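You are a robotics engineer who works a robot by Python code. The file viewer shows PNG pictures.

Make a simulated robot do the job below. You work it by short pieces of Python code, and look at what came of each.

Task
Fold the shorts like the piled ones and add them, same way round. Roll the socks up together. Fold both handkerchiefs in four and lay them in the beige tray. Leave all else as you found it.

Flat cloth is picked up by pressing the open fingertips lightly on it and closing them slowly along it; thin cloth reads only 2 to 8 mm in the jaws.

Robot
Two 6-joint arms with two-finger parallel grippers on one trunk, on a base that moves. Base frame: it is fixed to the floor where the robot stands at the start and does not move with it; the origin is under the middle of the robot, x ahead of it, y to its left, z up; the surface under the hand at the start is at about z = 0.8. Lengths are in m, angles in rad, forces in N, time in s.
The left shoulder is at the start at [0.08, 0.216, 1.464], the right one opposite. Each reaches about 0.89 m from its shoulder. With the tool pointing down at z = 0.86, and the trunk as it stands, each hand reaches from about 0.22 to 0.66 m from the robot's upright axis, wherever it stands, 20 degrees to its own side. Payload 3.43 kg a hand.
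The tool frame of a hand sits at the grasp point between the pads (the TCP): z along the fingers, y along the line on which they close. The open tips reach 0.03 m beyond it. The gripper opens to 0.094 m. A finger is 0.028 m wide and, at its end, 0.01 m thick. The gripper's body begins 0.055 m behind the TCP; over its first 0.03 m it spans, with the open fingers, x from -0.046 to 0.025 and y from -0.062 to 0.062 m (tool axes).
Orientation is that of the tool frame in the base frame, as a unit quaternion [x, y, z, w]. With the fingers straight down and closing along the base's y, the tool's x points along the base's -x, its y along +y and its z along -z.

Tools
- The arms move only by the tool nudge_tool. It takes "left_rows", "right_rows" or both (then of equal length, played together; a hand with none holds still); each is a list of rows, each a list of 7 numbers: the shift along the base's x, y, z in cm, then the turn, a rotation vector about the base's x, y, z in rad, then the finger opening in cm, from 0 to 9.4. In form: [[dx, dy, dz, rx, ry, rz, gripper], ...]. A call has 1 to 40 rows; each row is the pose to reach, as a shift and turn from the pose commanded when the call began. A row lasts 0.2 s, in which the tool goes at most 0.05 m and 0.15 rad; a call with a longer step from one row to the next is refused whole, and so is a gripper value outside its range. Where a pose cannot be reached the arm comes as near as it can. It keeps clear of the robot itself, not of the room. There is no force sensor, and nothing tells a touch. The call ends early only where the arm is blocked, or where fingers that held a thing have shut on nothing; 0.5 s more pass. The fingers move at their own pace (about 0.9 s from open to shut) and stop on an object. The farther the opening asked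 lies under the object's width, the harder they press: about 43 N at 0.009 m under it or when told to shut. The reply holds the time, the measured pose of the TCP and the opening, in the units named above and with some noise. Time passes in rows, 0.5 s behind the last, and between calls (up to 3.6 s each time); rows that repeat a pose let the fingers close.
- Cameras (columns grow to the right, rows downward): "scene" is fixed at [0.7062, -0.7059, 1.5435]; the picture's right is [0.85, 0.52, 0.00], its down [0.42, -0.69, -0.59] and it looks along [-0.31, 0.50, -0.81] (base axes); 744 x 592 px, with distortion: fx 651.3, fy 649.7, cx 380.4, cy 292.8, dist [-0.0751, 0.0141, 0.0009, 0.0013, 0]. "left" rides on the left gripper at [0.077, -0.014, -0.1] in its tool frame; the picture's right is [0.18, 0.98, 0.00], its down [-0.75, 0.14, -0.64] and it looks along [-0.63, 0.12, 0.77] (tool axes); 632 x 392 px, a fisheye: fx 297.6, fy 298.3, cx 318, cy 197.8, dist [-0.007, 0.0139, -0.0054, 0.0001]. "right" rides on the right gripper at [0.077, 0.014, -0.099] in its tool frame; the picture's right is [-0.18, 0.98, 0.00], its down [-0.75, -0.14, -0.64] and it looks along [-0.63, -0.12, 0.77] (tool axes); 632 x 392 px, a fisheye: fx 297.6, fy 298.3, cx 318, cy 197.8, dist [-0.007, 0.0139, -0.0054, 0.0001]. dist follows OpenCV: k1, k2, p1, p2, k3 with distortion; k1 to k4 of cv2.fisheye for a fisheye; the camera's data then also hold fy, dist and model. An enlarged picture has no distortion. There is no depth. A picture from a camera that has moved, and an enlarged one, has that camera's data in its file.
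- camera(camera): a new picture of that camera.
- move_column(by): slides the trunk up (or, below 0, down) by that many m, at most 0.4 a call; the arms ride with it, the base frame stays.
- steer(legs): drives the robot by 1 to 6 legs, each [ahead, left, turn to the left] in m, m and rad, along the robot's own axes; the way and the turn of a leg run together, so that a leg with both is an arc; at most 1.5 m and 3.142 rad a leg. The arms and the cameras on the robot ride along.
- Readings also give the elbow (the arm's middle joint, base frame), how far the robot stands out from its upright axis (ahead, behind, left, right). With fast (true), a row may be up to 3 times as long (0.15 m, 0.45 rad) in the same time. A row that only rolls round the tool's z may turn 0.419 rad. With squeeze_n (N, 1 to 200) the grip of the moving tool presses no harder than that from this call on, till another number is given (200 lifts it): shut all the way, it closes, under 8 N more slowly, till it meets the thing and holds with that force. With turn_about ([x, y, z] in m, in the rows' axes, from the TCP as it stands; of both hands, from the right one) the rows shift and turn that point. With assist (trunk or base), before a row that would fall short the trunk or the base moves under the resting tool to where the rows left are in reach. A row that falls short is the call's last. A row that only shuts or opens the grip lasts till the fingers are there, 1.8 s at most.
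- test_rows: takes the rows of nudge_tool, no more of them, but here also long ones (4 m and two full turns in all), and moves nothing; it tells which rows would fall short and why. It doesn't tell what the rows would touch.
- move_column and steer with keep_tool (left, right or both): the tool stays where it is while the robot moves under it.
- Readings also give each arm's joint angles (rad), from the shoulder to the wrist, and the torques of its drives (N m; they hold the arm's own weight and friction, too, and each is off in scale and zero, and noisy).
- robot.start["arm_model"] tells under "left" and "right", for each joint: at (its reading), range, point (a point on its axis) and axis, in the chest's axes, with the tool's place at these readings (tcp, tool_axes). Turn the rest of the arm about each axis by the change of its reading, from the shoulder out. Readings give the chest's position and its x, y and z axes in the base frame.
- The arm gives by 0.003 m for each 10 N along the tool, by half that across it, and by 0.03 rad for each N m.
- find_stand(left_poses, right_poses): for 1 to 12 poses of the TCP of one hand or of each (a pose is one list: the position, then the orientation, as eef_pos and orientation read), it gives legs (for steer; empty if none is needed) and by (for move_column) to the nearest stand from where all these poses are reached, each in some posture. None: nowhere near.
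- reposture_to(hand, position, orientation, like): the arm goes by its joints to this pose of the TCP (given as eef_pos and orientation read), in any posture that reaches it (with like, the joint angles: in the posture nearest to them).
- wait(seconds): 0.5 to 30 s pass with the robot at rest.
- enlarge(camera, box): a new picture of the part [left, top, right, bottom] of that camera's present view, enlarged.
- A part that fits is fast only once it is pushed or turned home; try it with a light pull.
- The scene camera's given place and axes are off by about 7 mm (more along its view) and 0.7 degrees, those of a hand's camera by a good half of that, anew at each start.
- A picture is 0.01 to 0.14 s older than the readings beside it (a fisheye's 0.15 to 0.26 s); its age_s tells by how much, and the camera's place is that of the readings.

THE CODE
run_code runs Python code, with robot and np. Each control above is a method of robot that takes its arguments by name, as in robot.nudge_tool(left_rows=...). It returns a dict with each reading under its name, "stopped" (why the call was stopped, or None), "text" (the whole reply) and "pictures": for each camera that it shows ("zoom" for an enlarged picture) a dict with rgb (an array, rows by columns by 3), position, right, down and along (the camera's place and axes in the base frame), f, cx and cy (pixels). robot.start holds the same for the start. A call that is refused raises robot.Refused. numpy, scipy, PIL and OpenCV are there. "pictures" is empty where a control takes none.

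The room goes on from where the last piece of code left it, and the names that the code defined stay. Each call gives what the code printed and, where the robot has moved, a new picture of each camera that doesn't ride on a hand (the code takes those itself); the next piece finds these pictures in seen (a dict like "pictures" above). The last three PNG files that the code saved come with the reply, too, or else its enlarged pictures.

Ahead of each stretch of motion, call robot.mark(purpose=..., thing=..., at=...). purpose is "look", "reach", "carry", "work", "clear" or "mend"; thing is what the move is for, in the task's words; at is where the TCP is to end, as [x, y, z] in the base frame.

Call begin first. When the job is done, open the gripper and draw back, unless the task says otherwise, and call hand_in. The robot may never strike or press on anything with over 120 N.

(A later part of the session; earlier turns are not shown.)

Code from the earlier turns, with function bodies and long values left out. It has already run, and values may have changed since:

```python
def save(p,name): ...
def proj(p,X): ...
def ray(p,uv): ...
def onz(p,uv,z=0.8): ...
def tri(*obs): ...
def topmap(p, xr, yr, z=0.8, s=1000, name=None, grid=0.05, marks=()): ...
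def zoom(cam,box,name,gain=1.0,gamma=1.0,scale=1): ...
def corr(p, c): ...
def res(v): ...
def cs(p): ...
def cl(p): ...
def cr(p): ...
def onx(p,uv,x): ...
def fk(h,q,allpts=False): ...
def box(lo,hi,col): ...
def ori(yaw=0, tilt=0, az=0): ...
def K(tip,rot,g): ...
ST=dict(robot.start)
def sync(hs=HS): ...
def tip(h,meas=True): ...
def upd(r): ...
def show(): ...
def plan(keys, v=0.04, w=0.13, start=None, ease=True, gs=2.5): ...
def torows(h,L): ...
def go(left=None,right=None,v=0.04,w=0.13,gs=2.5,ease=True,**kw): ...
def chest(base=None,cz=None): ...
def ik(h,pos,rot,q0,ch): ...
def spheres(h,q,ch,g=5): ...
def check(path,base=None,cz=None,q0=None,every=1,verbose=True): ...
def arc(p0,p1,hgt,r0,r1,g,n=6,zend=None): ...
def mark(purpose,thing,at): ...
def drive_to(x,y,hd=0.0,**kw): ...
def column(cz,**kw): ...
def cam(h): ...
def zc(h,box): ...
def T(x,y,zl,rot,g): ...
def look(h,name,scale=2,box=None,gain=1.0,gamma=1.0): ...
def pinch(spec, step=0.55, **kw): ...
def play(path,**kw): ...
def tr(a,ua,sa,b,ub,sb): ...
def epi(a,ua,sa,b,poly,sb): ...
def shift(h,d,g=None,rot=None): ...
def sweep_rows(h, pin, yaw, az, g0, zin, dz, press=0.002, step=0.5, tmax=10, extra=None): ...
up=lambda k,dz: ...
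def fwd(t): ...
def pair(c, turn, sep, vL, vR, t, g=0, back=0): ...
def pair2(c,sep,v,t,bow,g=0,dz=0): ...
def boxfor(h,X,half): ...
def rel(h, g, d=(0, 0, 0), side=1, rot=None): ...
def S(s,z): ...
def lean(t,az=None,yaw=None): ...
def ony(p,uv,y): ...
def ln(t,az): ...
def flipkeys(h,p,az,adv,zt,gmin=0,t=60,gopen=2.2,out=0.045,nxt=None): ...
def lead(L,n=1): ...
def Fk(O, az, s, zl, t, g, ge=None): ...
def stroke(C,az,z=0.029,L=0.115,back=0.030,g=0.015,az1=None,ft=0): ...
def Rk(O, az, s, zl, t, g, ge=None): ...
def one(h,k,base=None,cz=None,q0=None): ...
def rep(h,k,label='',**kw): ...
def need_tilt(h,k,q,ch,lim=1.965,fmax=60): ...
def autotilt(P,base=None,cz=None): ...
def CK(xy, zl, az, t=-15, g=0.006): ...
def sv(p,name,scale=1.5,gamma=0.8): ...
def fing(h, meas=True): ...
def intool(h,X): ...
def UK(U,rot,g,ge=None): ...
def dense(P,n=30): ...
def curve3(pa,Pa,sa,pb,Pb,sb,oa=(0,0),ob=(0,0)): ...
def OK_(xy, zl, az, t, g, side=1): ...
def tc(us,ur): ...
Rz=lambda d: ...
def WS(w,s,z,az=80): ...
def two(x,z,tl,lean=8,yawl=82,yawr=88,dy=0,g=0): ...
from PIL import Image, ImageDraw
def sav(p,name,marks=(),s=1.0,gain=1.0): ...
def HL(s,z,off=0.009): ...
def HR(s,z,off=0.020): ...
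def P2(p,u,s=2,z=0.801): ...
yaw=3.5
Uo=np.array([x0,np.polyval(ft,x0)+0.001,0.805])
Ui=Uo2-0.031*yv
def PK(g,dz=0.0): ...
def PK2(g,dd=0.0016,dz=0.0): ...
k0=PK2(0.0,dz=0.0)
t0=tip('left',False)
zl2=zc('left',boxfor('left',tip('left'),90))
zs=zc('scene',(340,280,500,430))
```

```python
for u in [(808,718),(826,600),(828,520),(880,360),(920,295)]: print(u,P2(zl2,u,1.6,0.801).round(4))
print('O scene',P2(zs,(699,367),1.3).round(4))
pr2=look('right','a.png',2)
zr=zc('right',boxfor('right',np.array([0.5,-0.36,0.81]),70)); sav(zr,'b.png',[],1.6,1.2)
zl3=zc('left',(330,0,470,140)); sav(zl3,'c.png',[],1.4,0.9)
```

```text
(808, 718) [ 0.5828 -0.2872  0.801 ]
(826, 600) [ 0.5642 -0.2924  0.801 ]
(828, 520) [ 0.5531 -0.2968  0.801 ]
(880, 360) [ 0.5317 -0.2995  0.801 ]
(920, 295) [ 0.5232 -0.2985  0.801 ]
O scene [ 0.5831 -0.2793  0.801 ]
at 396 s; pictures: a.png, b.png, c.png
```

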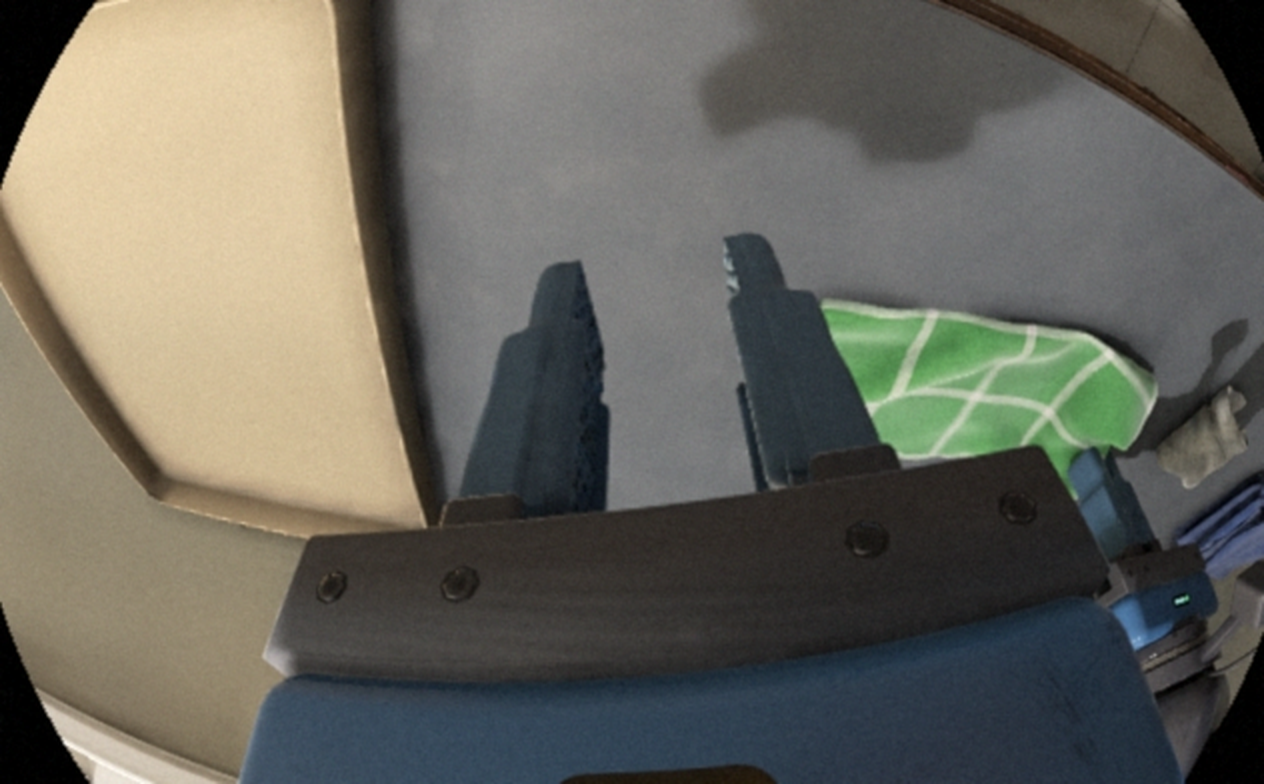

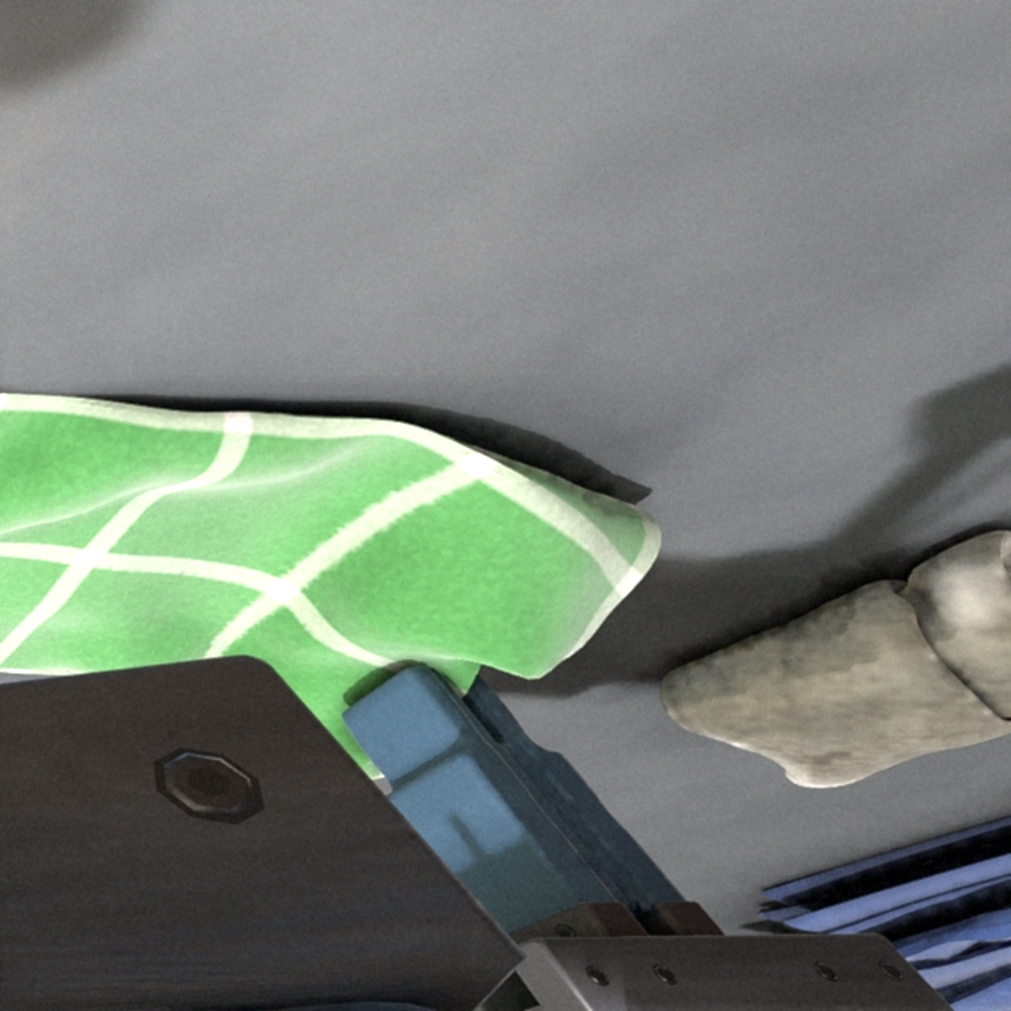

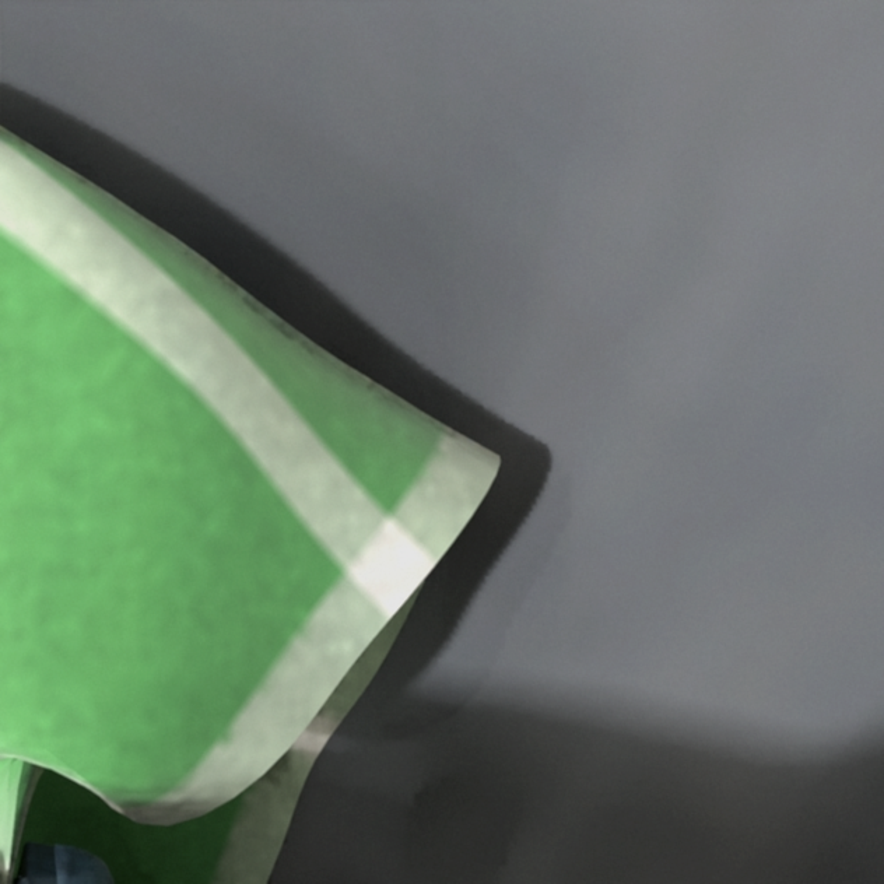

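```python
mark('mend','green handkerchief, both layers of the left end',[0.544,-0.338,0.801])
yaw=6.0
Ui=np.array([0.545,-0.3385,0.8055])
def PK3(g,z,dd=0.00095):
    th=min(5.0,np.degrees(dd/(g/100+0.006)))
    r=ori(yaw,th,270+yaw); y_=r.as_matrix()[:,1]
    U=Ui.copy(); U[2]=z
    return K(U+y_*g/200,r,g)
k=PK3(3.3,0.8055)
go(left=[K(Ui,k[1] if isinstance(k,tuple) else ori(yaw,1.4,270+yaw),0),k],v=0.015,gs=0.9)
show()
zl2=zc('left',boxfor('left',Ui+[0,0.016,0],75)); sav(zl2,'a.png',[],1.6,0.9)
zs=zc('scene',(340,280,500,430)); sav(zs,'c.png',[],1.3)
```

```text
left tip [ 0.5438 -0.3216  0.8048] err mm [ 0.6  0.5 -0.3] rot 0.003 open 0.0329 q [-0.11, 0.232, 0.0, 1.436, 0.024, -1.663, 0.223] tau [-0.54, 12.56, 1.2, 8.84, 0.02, -0.02, 0.11]
right tip [ 0.4199 -0.66    0.9097] err mm [-0.1  0.  -0.3] rot 0.002 open 0.0327 q [-0.134, -0.157, 0.0, 2.211, -0.021, -1.88, -0.237] tau [-0.03, 4.31, -0.12, 4.56, -0.08, 0.34, -0.15]
t 398.0 base [0.0248, -0.4767, -0.015] chest [0.0253, -0.4774, 1.39]
at 398 s; pictures: scene, a.png, c.png
```

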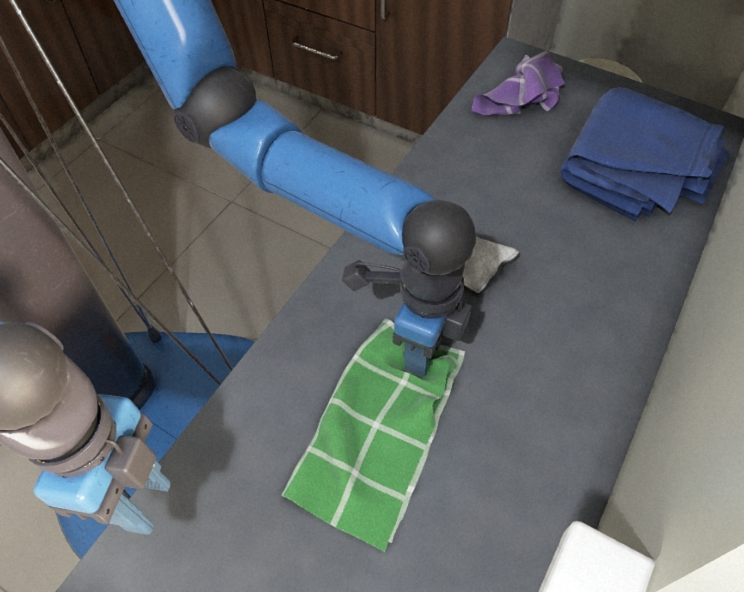

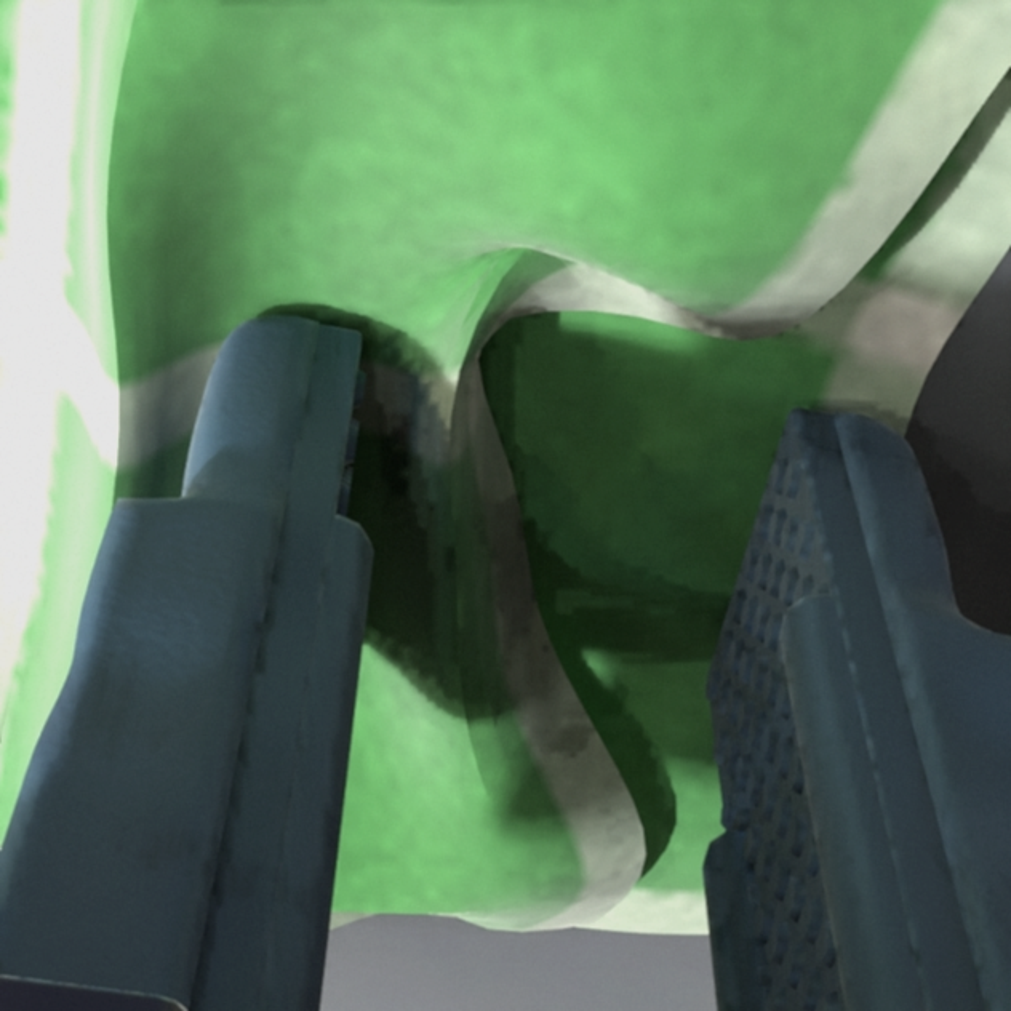

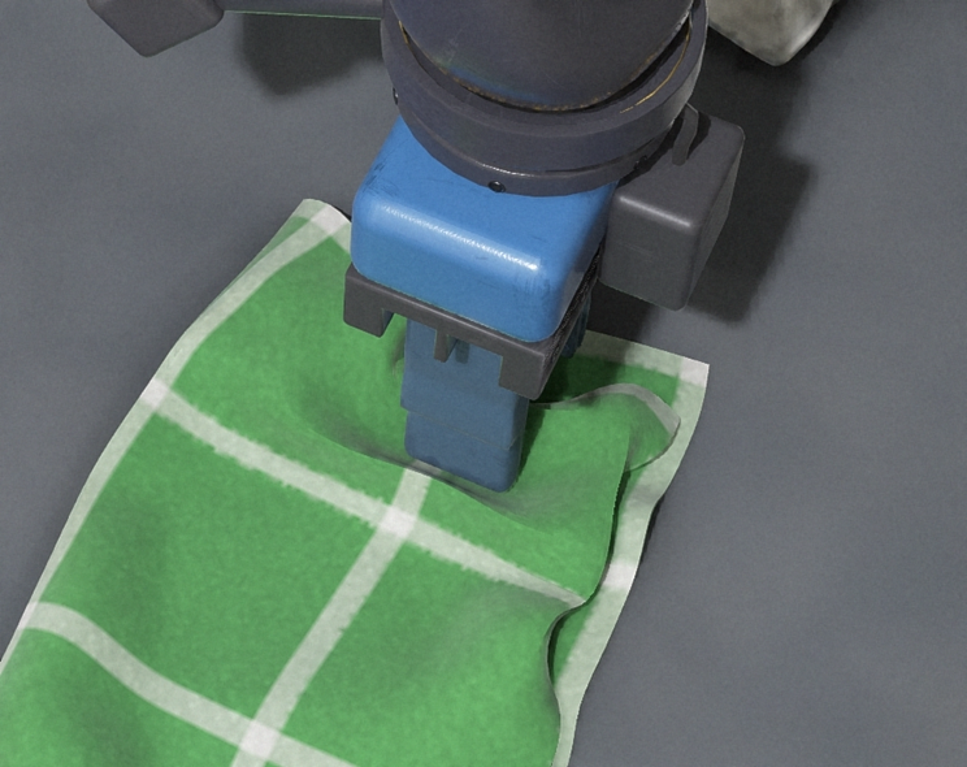

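```python
from scipy.spatial.transform import Rotation as Rot
def tiltm():
    R=Rot.from_quat(ST['left']['orientation']) if isinstance(ST.get('left'),dict) and 'orientation' in ST['left'] else None
    return None if R is None else np.degrees(np.arcsin(-R.as_matrix()[2,1]))
zp=0.7965
go(left=[PK3(3.3,0.801),PK3(3.3,zp)],v=0.004,ease=False)
show(); print(tiltm(), list(ST.keys()))
go(left=[PK3(2.95,zp),PK3(2.6,zp),PK3(2.25,zp)],v=0.004,gs=0.36,ease=False)
show(); print(tiltm())
zl2=zc('left',boxfor('left',Ui+[0,0.016,0],75)); sav(zl2,'a.png',[],1.6,1.1)
zs=zc('scene',(340,280,500,430)); sav(zs,'c.png',[],1.3)
```

```text
left tip [ 0.5439 -0.3217  0.8018] err mm [0.7 0.4 5.7] rot 0.009 open 0.0329 q [-0.113, 0.236, 0.0, 1.417, 0.016, -1.648, 0.229] tau [-1.66, 8.89, 1.29, 4.21, 0.28, 0.5, 0.17]
right tip [ 0.4182 -0.6603  0.9101] err mm [-1.8 -0.3  0.1] rot 0.004 open 0.0327 q [-0.134, -0.157, 0.0, 2.21, -0.021, -1.878, -0.237] tau [0.1, 4.06, -0.16, 4.55, -0.06, 0.4, -0.16]
t 398.9 base [0.0247, -0.4767, -0.015] chest [0.0227, -0.4781, 1.3903]
None ['stopped', 'text', 'time_s', 'left_eef_pos', 'left_orientation', 'left_opening', 'left_joint angles', 'left_joint torques', 'left_elbow', 'right_eef_pos', 'right_orientation', 'right_opening', 'right_joint angles', 'right_joint torques', 'right_elbow', 'trunk travel left (down, up)', 'robot x, y, heading', 'stands out', 'chest position', 'chest axes', 'pictures', 'arm_model', "left joints allow a turn about the tool's z of", "right joints allow a turn about the tool's z of", 'left hand out of reach, approached as far as the arm can']
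left tip [ 0.5445 -0.3223  0.8017] err mm [0.7 5.  5.6] rot 0.022 open 0.0237 q [-0.12, 0.237, 0.0, 1.417, 0.01, -1.648, 0.241] tau [-5.33, 8.77, 0.92, 4.06, 2.48, 0.84, 0.16]
right tip [ 0.4185 -0.659   0.9104] err mm [-1.5  1.   0.4] rot 0.003 open 0.0327 q [-0.134, -0.157, 0.0, 2.211, -0.021, -1.88, -0.237] tau [0.25, 4.44, -0.2, 4.72, -0.04, 0.36, -0.13]
t 399.9 base [0.0248, -0.4765, -0.014] chest [0.0231, -0.4763, 1.3901]
None
at 400 s; pictures: scene, a.png, c.png
```

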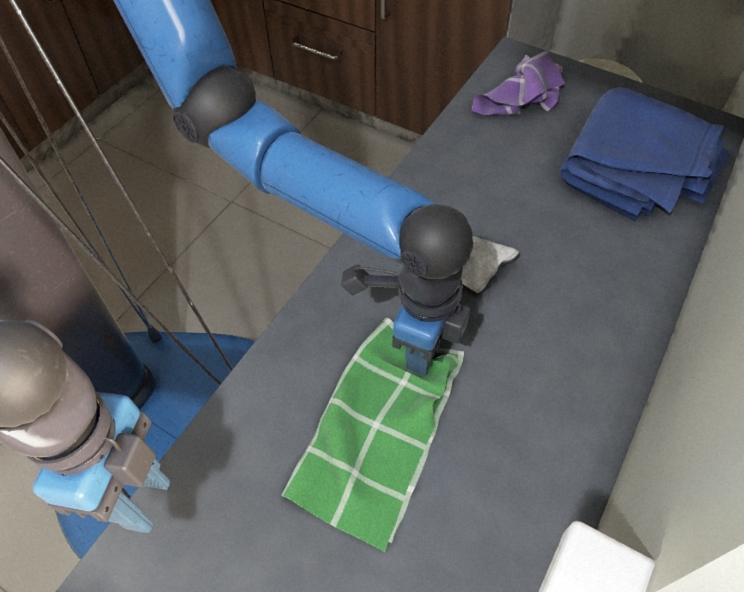

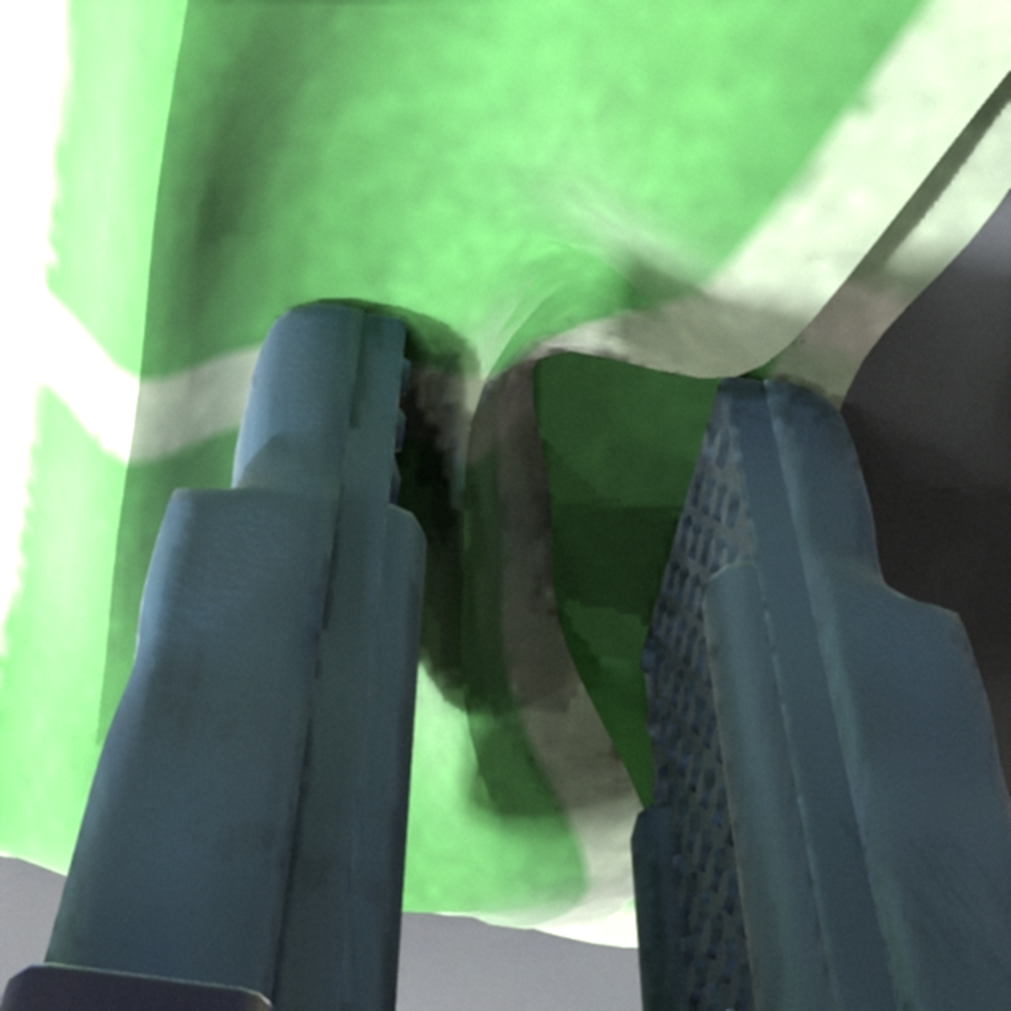

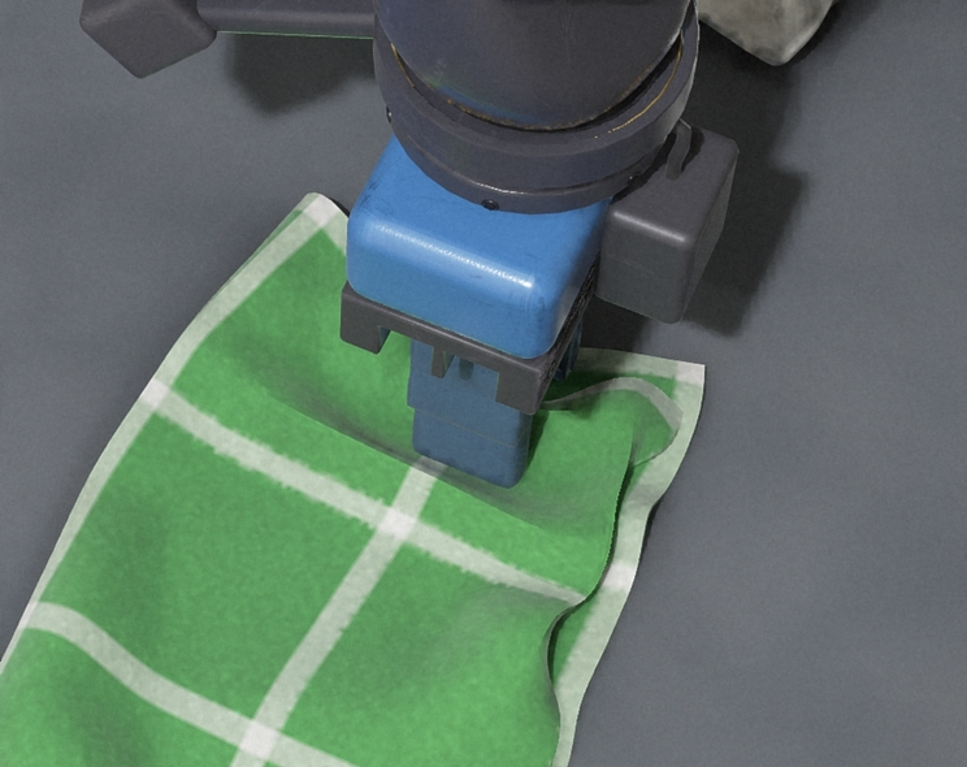

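```python
def tiltm():
    R=Rot.from_quat(ST['left_orientation']).as_matrix(); return np.degrees(np.arcsin(-R[2,1])), np.degrees(np.arcsin(R[2,0]))
print(tiltm(), np.degrees(0.00095/0.0285))
zl4=zc('left',(295,110,385,200)); 
im=np.clip(255*(zl4['rgb']/255.)**0.55,0,255).astype(np.uint8); Image.fromarray(im).resize((1100,1100),Image.BICUBIC).save('a.png')
zs=zc('scene',(410,335,480,405)); sav(zs,'c.png',[],1.5,1.2)
```

```text
(np.float64(0.7047654420121438), np.float64(-0.30601031158272035)) 1.909859317102744
at 400 s; pictures: a.png, c.png
```

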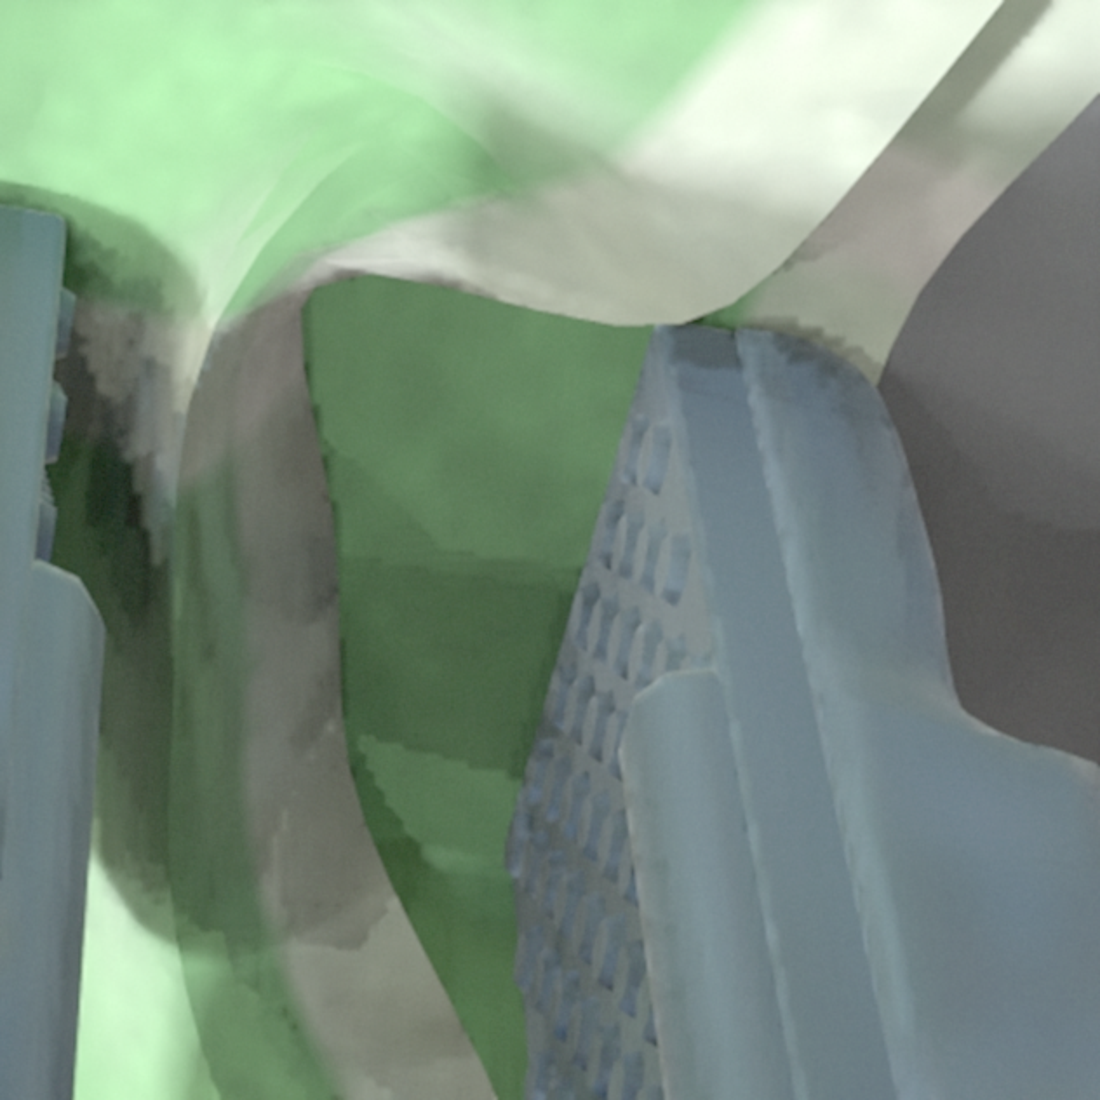

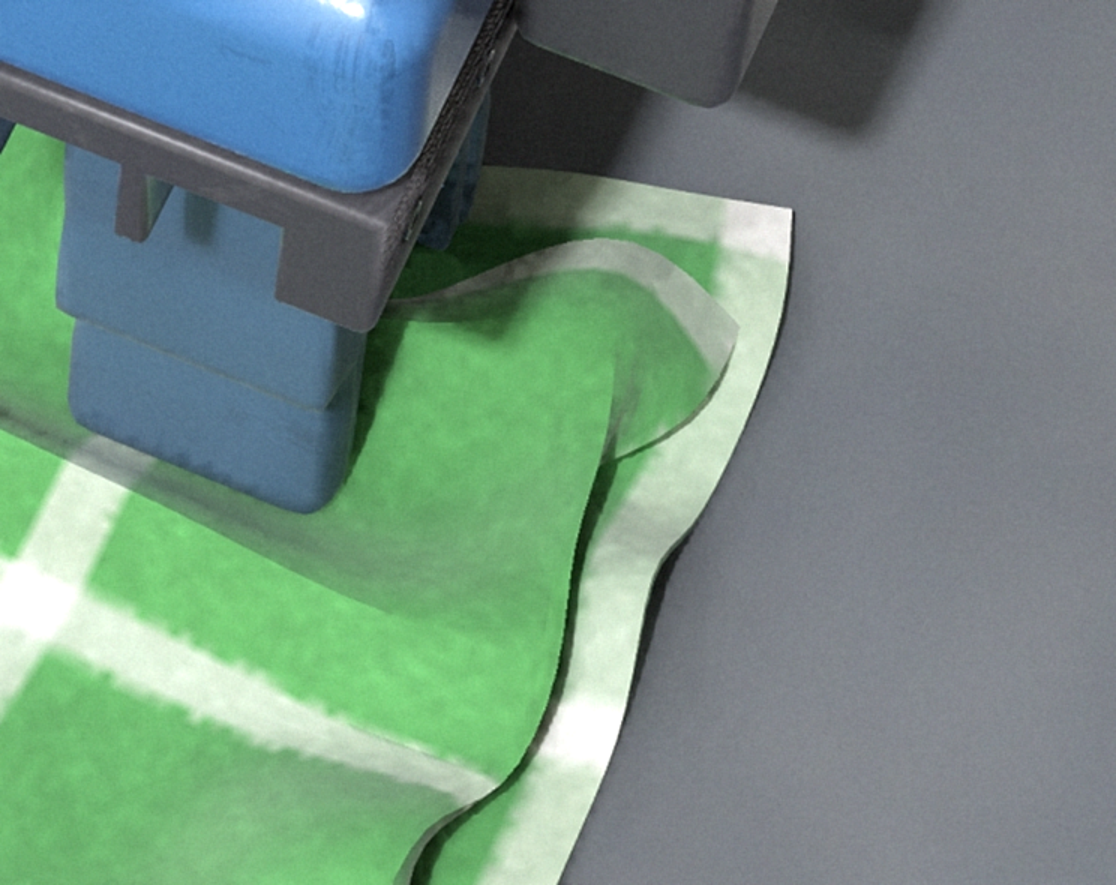

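```python
Ui=Ui+np.array([-0.0003,0.004,0])
go(left=[PK3(2.3,zp,dd=-0.0001)],v=0.004,w=0.02,ease=False)
show(); print(tiltm())
go(left=[PK3(1.95,zp,dd=0.0),PK3(1.6,zp,dd=0.0)],v=0.004,gs=0.36,ease=False)
show(); print(tiltm())
zl2=zc('left',boxfor('left',Ui+[0,0.012,0],75)); im=np.clip(255*(zl2['rgb']/255.)**0.7,0,255).astype(np.uint8); Image.fromarray(im).resize((1011,1011),Image.BICUBIC).save('a.png')
zs=zc('scene',(340,280,500,430)); sav(zs,'c.png',[],1.3)
```

```text
left tip [ 0.5447 -0.3231  0.8017] err mm [ 1.2 -0.1  5.2] rot 0.006 open 0.0226 q [-0.126, 0.239, 0.0, 1.415, -0.005, -1.653, 0.239] tau [-1.79, 8.74, 1.08, 4.49, 0.45, 0.05, 0.08]
right tip [ 0.4188 -0.6605  0.9101] err mm [-1.2 -0.5  0.1] rot 0.003 open 0.0327 q [-0.134, -0.157, 0.0, 2.211, -0.021, -1.88, -0.237] tau [0.24, 4.4, -0.26, 4.7, -0.04, 0.31, -0.18]
t 401.0 base [0.0248, -0.4769, -0.015] chest [0.0239, -0.4779, 1.39]
(np.float64(-0.3315405172745493), np.float64(-0.2463357063736904))
left tip [ 0.545  -0.3258  0.8017] err mm [1.1 0.8 5.2] rot 0.008 open 0.0156 q [-0.133, 0.239, 0.0, 1.414, -0.002, -1.649, 0.244] tau [-1.82, 9.04, 0.83, 4.4, 0.37, 0.25, 0.17]
right tip [ 0.4189 -0.6599  0.9102] err mm [-1.1  0.1  0.2] rot 0.003 open 0.0327 q [-0.134, -0.157, 0.0, 2.211, -0.021, -1.88, -0.237] tau [0.1, 4.2, -0.06, 4.72, -0.04, 0.37, -0.16]
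t 402.0 base [0.0248, -0.4767, -0.015] chest [0.0237, -0.4773, 1.3901]
(np.float64(0.017179972325606866), np.float64(-0.3432578952783167))
at 402 s; pictures: scene, a.png, c.png
```

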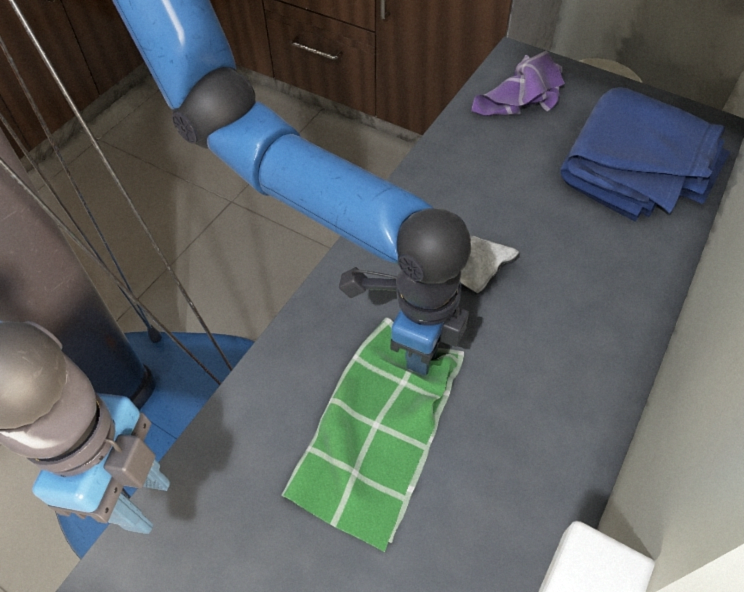

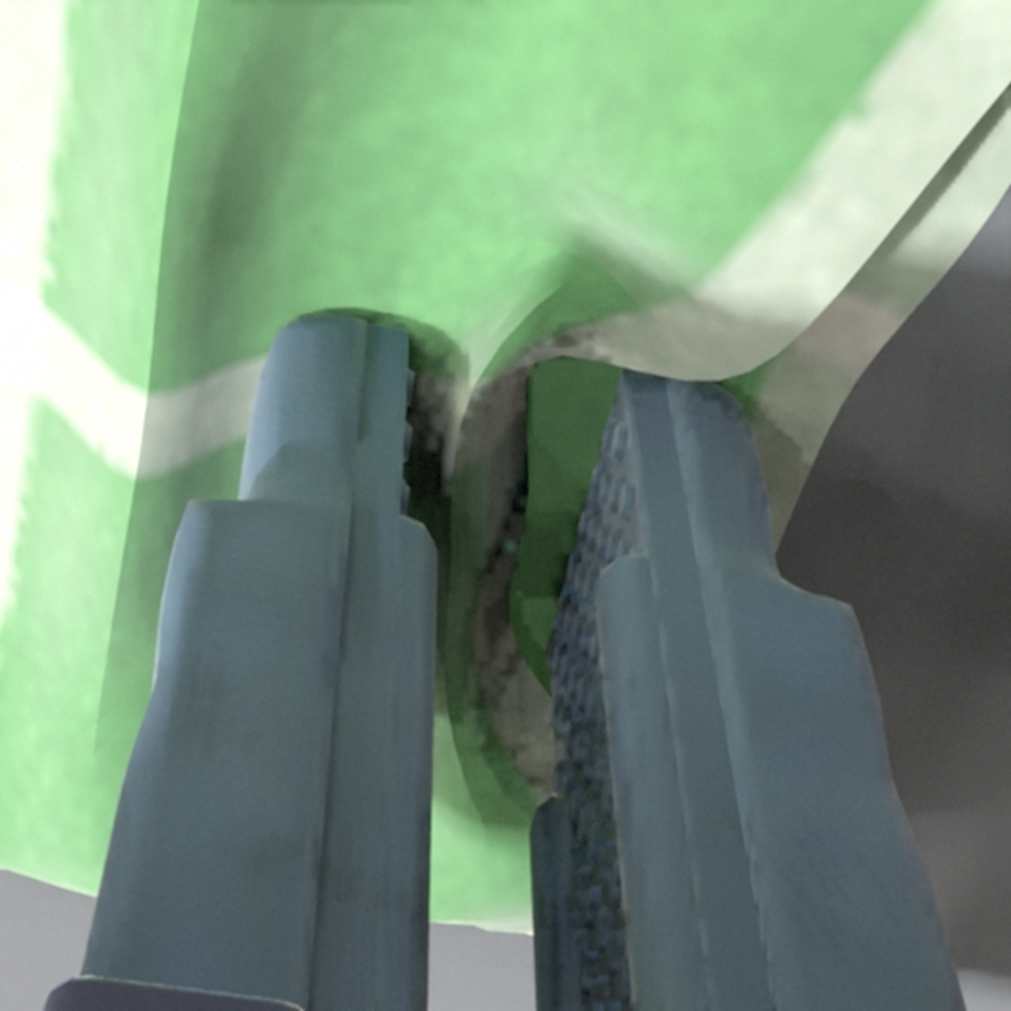

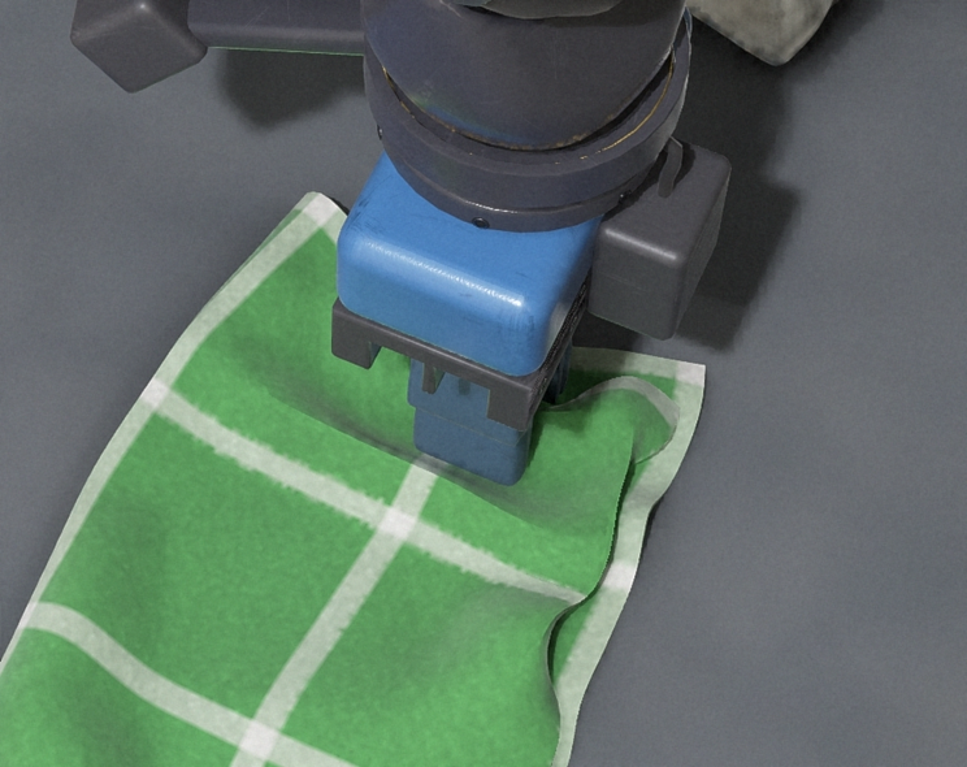

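```python
zp=0.795
go(left=[PK3(2.0,zp,dd=-0.0001),PK3(2.35,zp,dd=-0.0001)],v=0.004,gs=0.4,ease=False)
show(); print(tiltm())
go(left=[PK3(2.35,zp+0.0002,dd=0.00045),PK3(2.0,zp,dd=0.00045),PK3(1.65,zp,dd=0.00045)],v=0.004,w=0.02,gs=0.36,ease=False)
show(); print(tiltm())
zl2=zc('left',boxfor('left',Ui+[0,0.012,0],75)); im=np.clip(255*(zl2['rgb']/255.)**0.7,0,255).astype(np.uint8); Image.fromarray(im).resize((1011,1011),Image.BICUBIC).save('a.png')
zs=zc('scene',(340,280,500,430)); sav(zs,'c.png',[],1.3)
```

```text
left tip [ 0.5448 -0.3234  0.8017] err mm [ 1.3 -0.6  6.7] rot 0.008 open 0.0232 q [-0.126, 0.239, 0.0, 1.414, -0.002, -1.649, 0.237] tau [-0.99, 6.19, 1.0, 3.5, -0.02, 0.22, 0.07]
right tip [ 0.4185 -0.6603  0.9101] err mm [-1.5 -0.3  0.1] rot 0.004 open 0.0327 q [-0.134, -0.157, 0.0, 2.211, -0.021, -1.88, -0.237] tau [0.05, 4.44, -0.09, 4.68, -0.05, 0.34, -0.15]
t 403.0 base [0.0248, -0.4767, -0.015] chest [0.0233, -0.478, 1.3901]
(np.float64(-0.097238591395633), np.float64(-0.3489843083194926))
left tip [ 0.5448 -0.323   0.8016] err mm [0.9 3.3 6.8] rot 0.014 open 0.0168 q [-0.122, 0.241, 0.0, 1.41, 0.005, -1.649, 0.236] tau [-4.05, 8.03, 1.1, 3.54, 1.43, 0.69, 0.18]
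right tip [ 0.4184 -0.6594  0.9104] err mm [-1.6  0.6  0.4] rot 0.003 open 0.0327 q [-0.134, -0.157, 0.0, 2.211, -0.021, -1.88, -0.237] tau [0.06, 4.25, -0.35, 4.59, -0.02, 0.35, -0.17]
t 404.0 base [0.0248, -0.4765, -0.015] chest [0.0229, -0.4769, 1.3901]
(np.float64(0.3490636056235409), np.float64(-0.096885211386727))
at 404 s; pictures: scene, a.png, c.png
```

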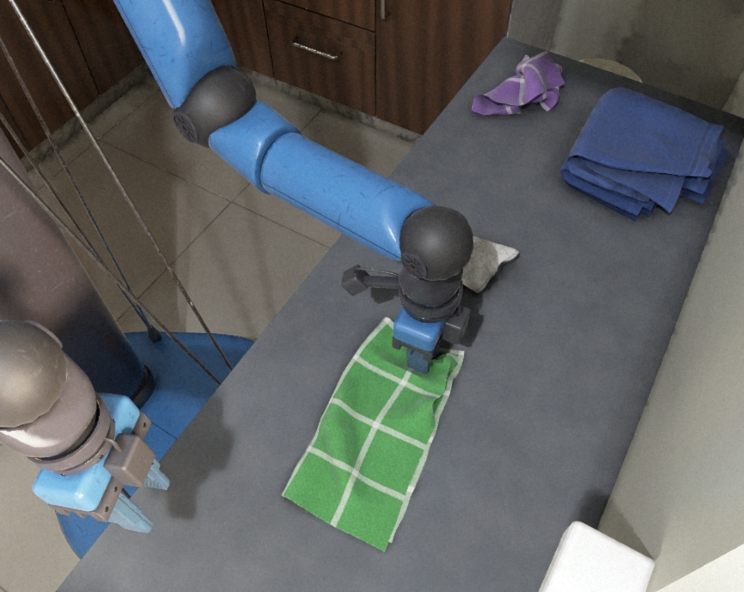

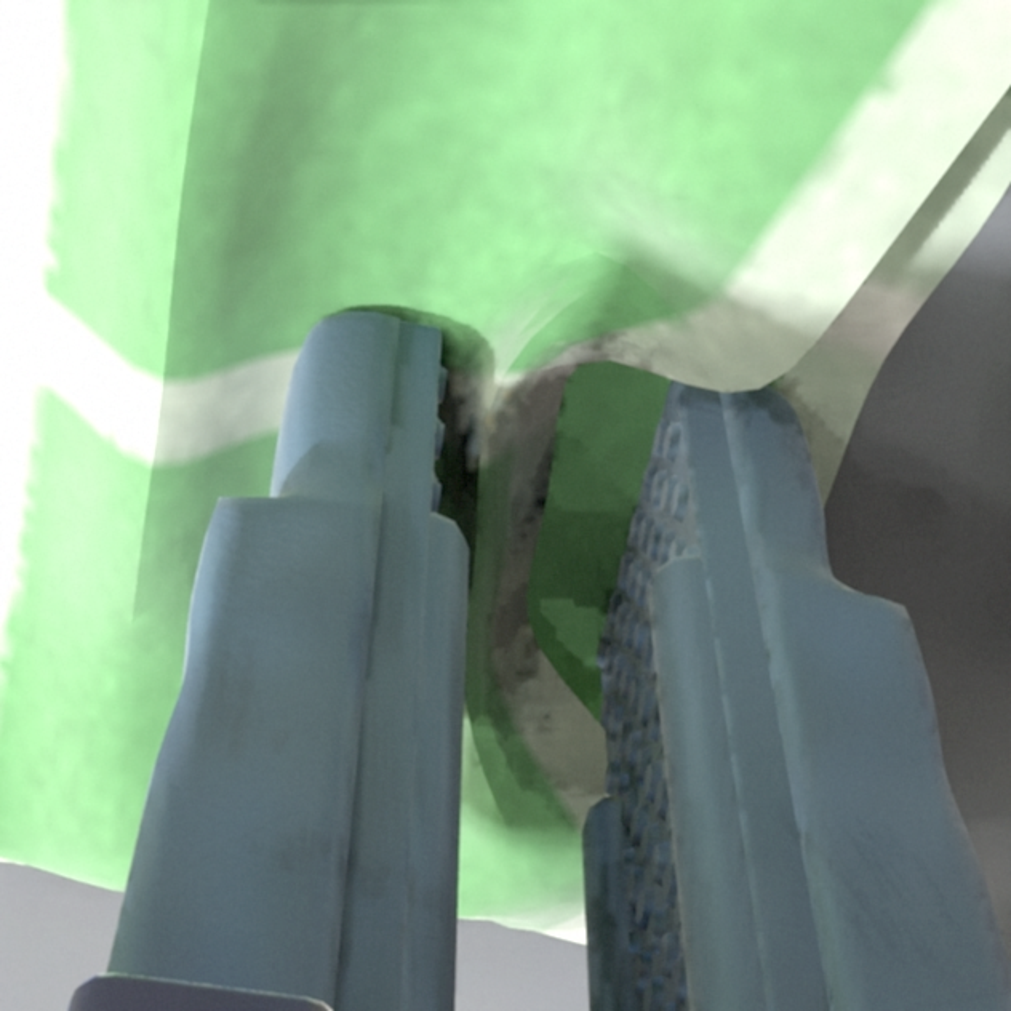

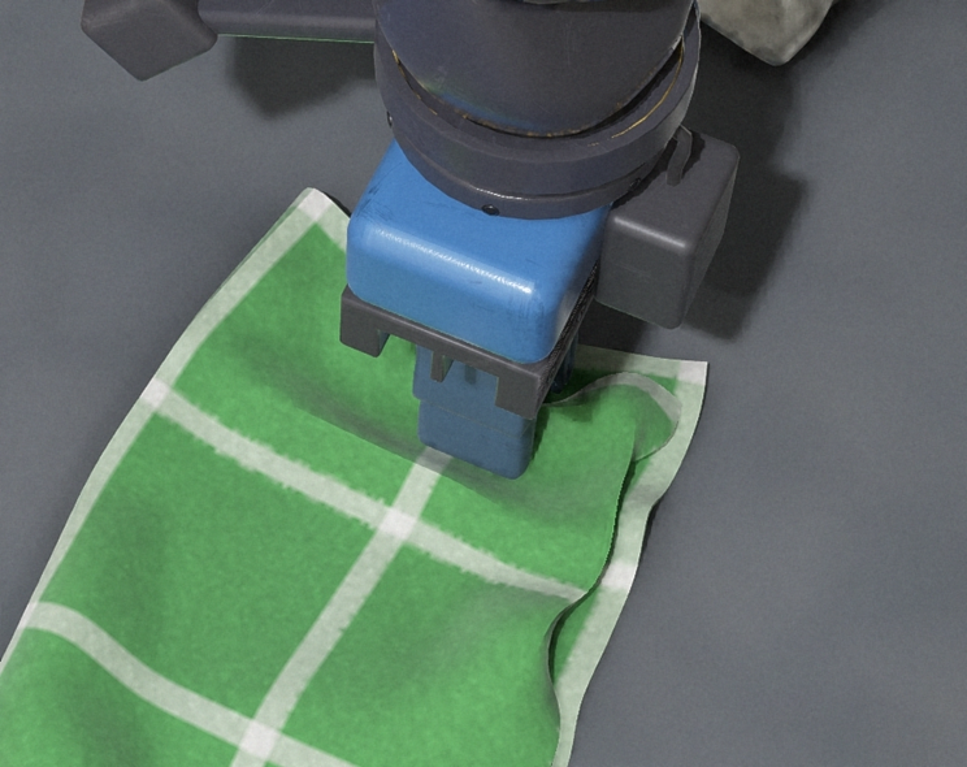

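```python
tl=tip('left'); 
mark('mend','green handkerchief, fold corner',[0.45,-0.335,0.84])
rW=ori(7,30,277)
rF=ori(97,35,15)
P=plan(dict(left=[K([tl[0],tl[1]-0.001,0.825],ori(6,1,276),2.0),K([0.545,-0.295,0.865],ori(7,16,277),2.6),K([0.54,-0.275,0.885],rW,3.0)],
            right=[K([0.415,-0.61,0.905],fwd(13)*ori(35,0,0),3.2),K([0.41,-0.47,0.885],ori(68,24,10),3.0),K([0.425,-0.345,0.85],rF,2.8)]),v=0.04,w=0.14)
check(P,every=3)
```

```text
0 | l [-0.12  0.23  1.43  0.02 -1.66  0.24] e0.000 wall0.219 sill0.26 tab0.082 | r [-0.19 -0.16  2.21 -0.03 -1.86 -0.27] e0.000 wall0.369 sill0.31 tab0.182 | gap 0.232
 3 | l [-0.05  0.22  1.56  0.12 -1.76  0.20] e0.000 wall0.220 sill0.26 tab0.116 | r [-0.51 -0.19  2.18 -0.13 -1.72 -0.37] e0.000 wall0.379 sill0.32 tab0.165 | gap 0.181
 6 | l [ 0.10  0.22  1.62  0.31 -1.81  0.11] e0.000 wall0.222 sill0.29 tab0.130 | r [-0.81 -0.13  2.04 -0.25 -1.55 -0.47] e0.000 wall0.380 sill0.34 tab0.138 | gap 0.134
 9 | l [ 0.24  0.22  1.62  0.51 -1.85  0.04] e0.000 wall0.229 sill0.32 tab0.132 | r [-1.01  0.00  1.76 -0.40 -1.33 -0.61] e0.000 wall0.371 sill0.37 tab0.097 | gap 0.071
10 | l [ 0.26  0.22  1.61  0.54 -1.85  0.03] e0.000 wall0.230 sill0.33 tab0.131 | r [-1.03  0.03  1.70 -0.42 -1.28 -0.65] e0.000 wall0.368 sill0.38 tab0.088 | gap 0.060
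at 404 s; pictures: none, as the robot has not moved
```

```python
play(P); show()
Mg=np.array([0.46,-0.305,0.808])
zr=zc('right',boxfor('right',Mg+[0.01,-0.02,0],110)); sav(zr,'a.png',[Mg],1.6,1.2)
zl=zc('left',boxfor('left',Mg+[0.04,-0.015,0],110)); sav(zl,'b.png',[Mg],1.6,0.9)
zs=zc('scene',(340,280,500,430)); sav(zs,'c.png',[Mg+[0,0.007,0]],1.3)
```

```text
NOT RUN: right hand would fall short: row 11 (row 11: the arm would meet the robot's body; short by 0.008 m and 0.035 rad; no clear posture reaches the last pose from here; it does with the base 0.0 m ahead and 0.1 to the left; it does with the tool turned by [0.122, 0.192, 0.122] rad about the base axes; with assist the robot looks for a place from which the rows are in reach)
left tip [ 0.5448 -0.323   0.8016] err mm [0.9 3.3 6.8] rot 0.014 open 0.0168 q [-0.122, 0.241, 0.0, 1.41, 0.005, -1.649, 0.236] tau [-4.05, 8.03, 1.1, 3.54, 1.43, 0.69, 0.18]
right tip [ 0.4184 -0.6594  0.9104] err mm [-1.6  0.6  0.4] rot 0.003 open 0.0327 q [-0.134, -0.157, 0.0, 2.211, -0.021, -1.88, -0.237] tau [0.06, 4.25, -0.35, 4.59, -0.02, 0.35, -0.17]
t 404.0 base [0.0248, -0.4765, -0.015] chest [0.0229, -0.4769, 1.3901]
at 404 s; pictures: scene, a.png, b.png, c.png
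```

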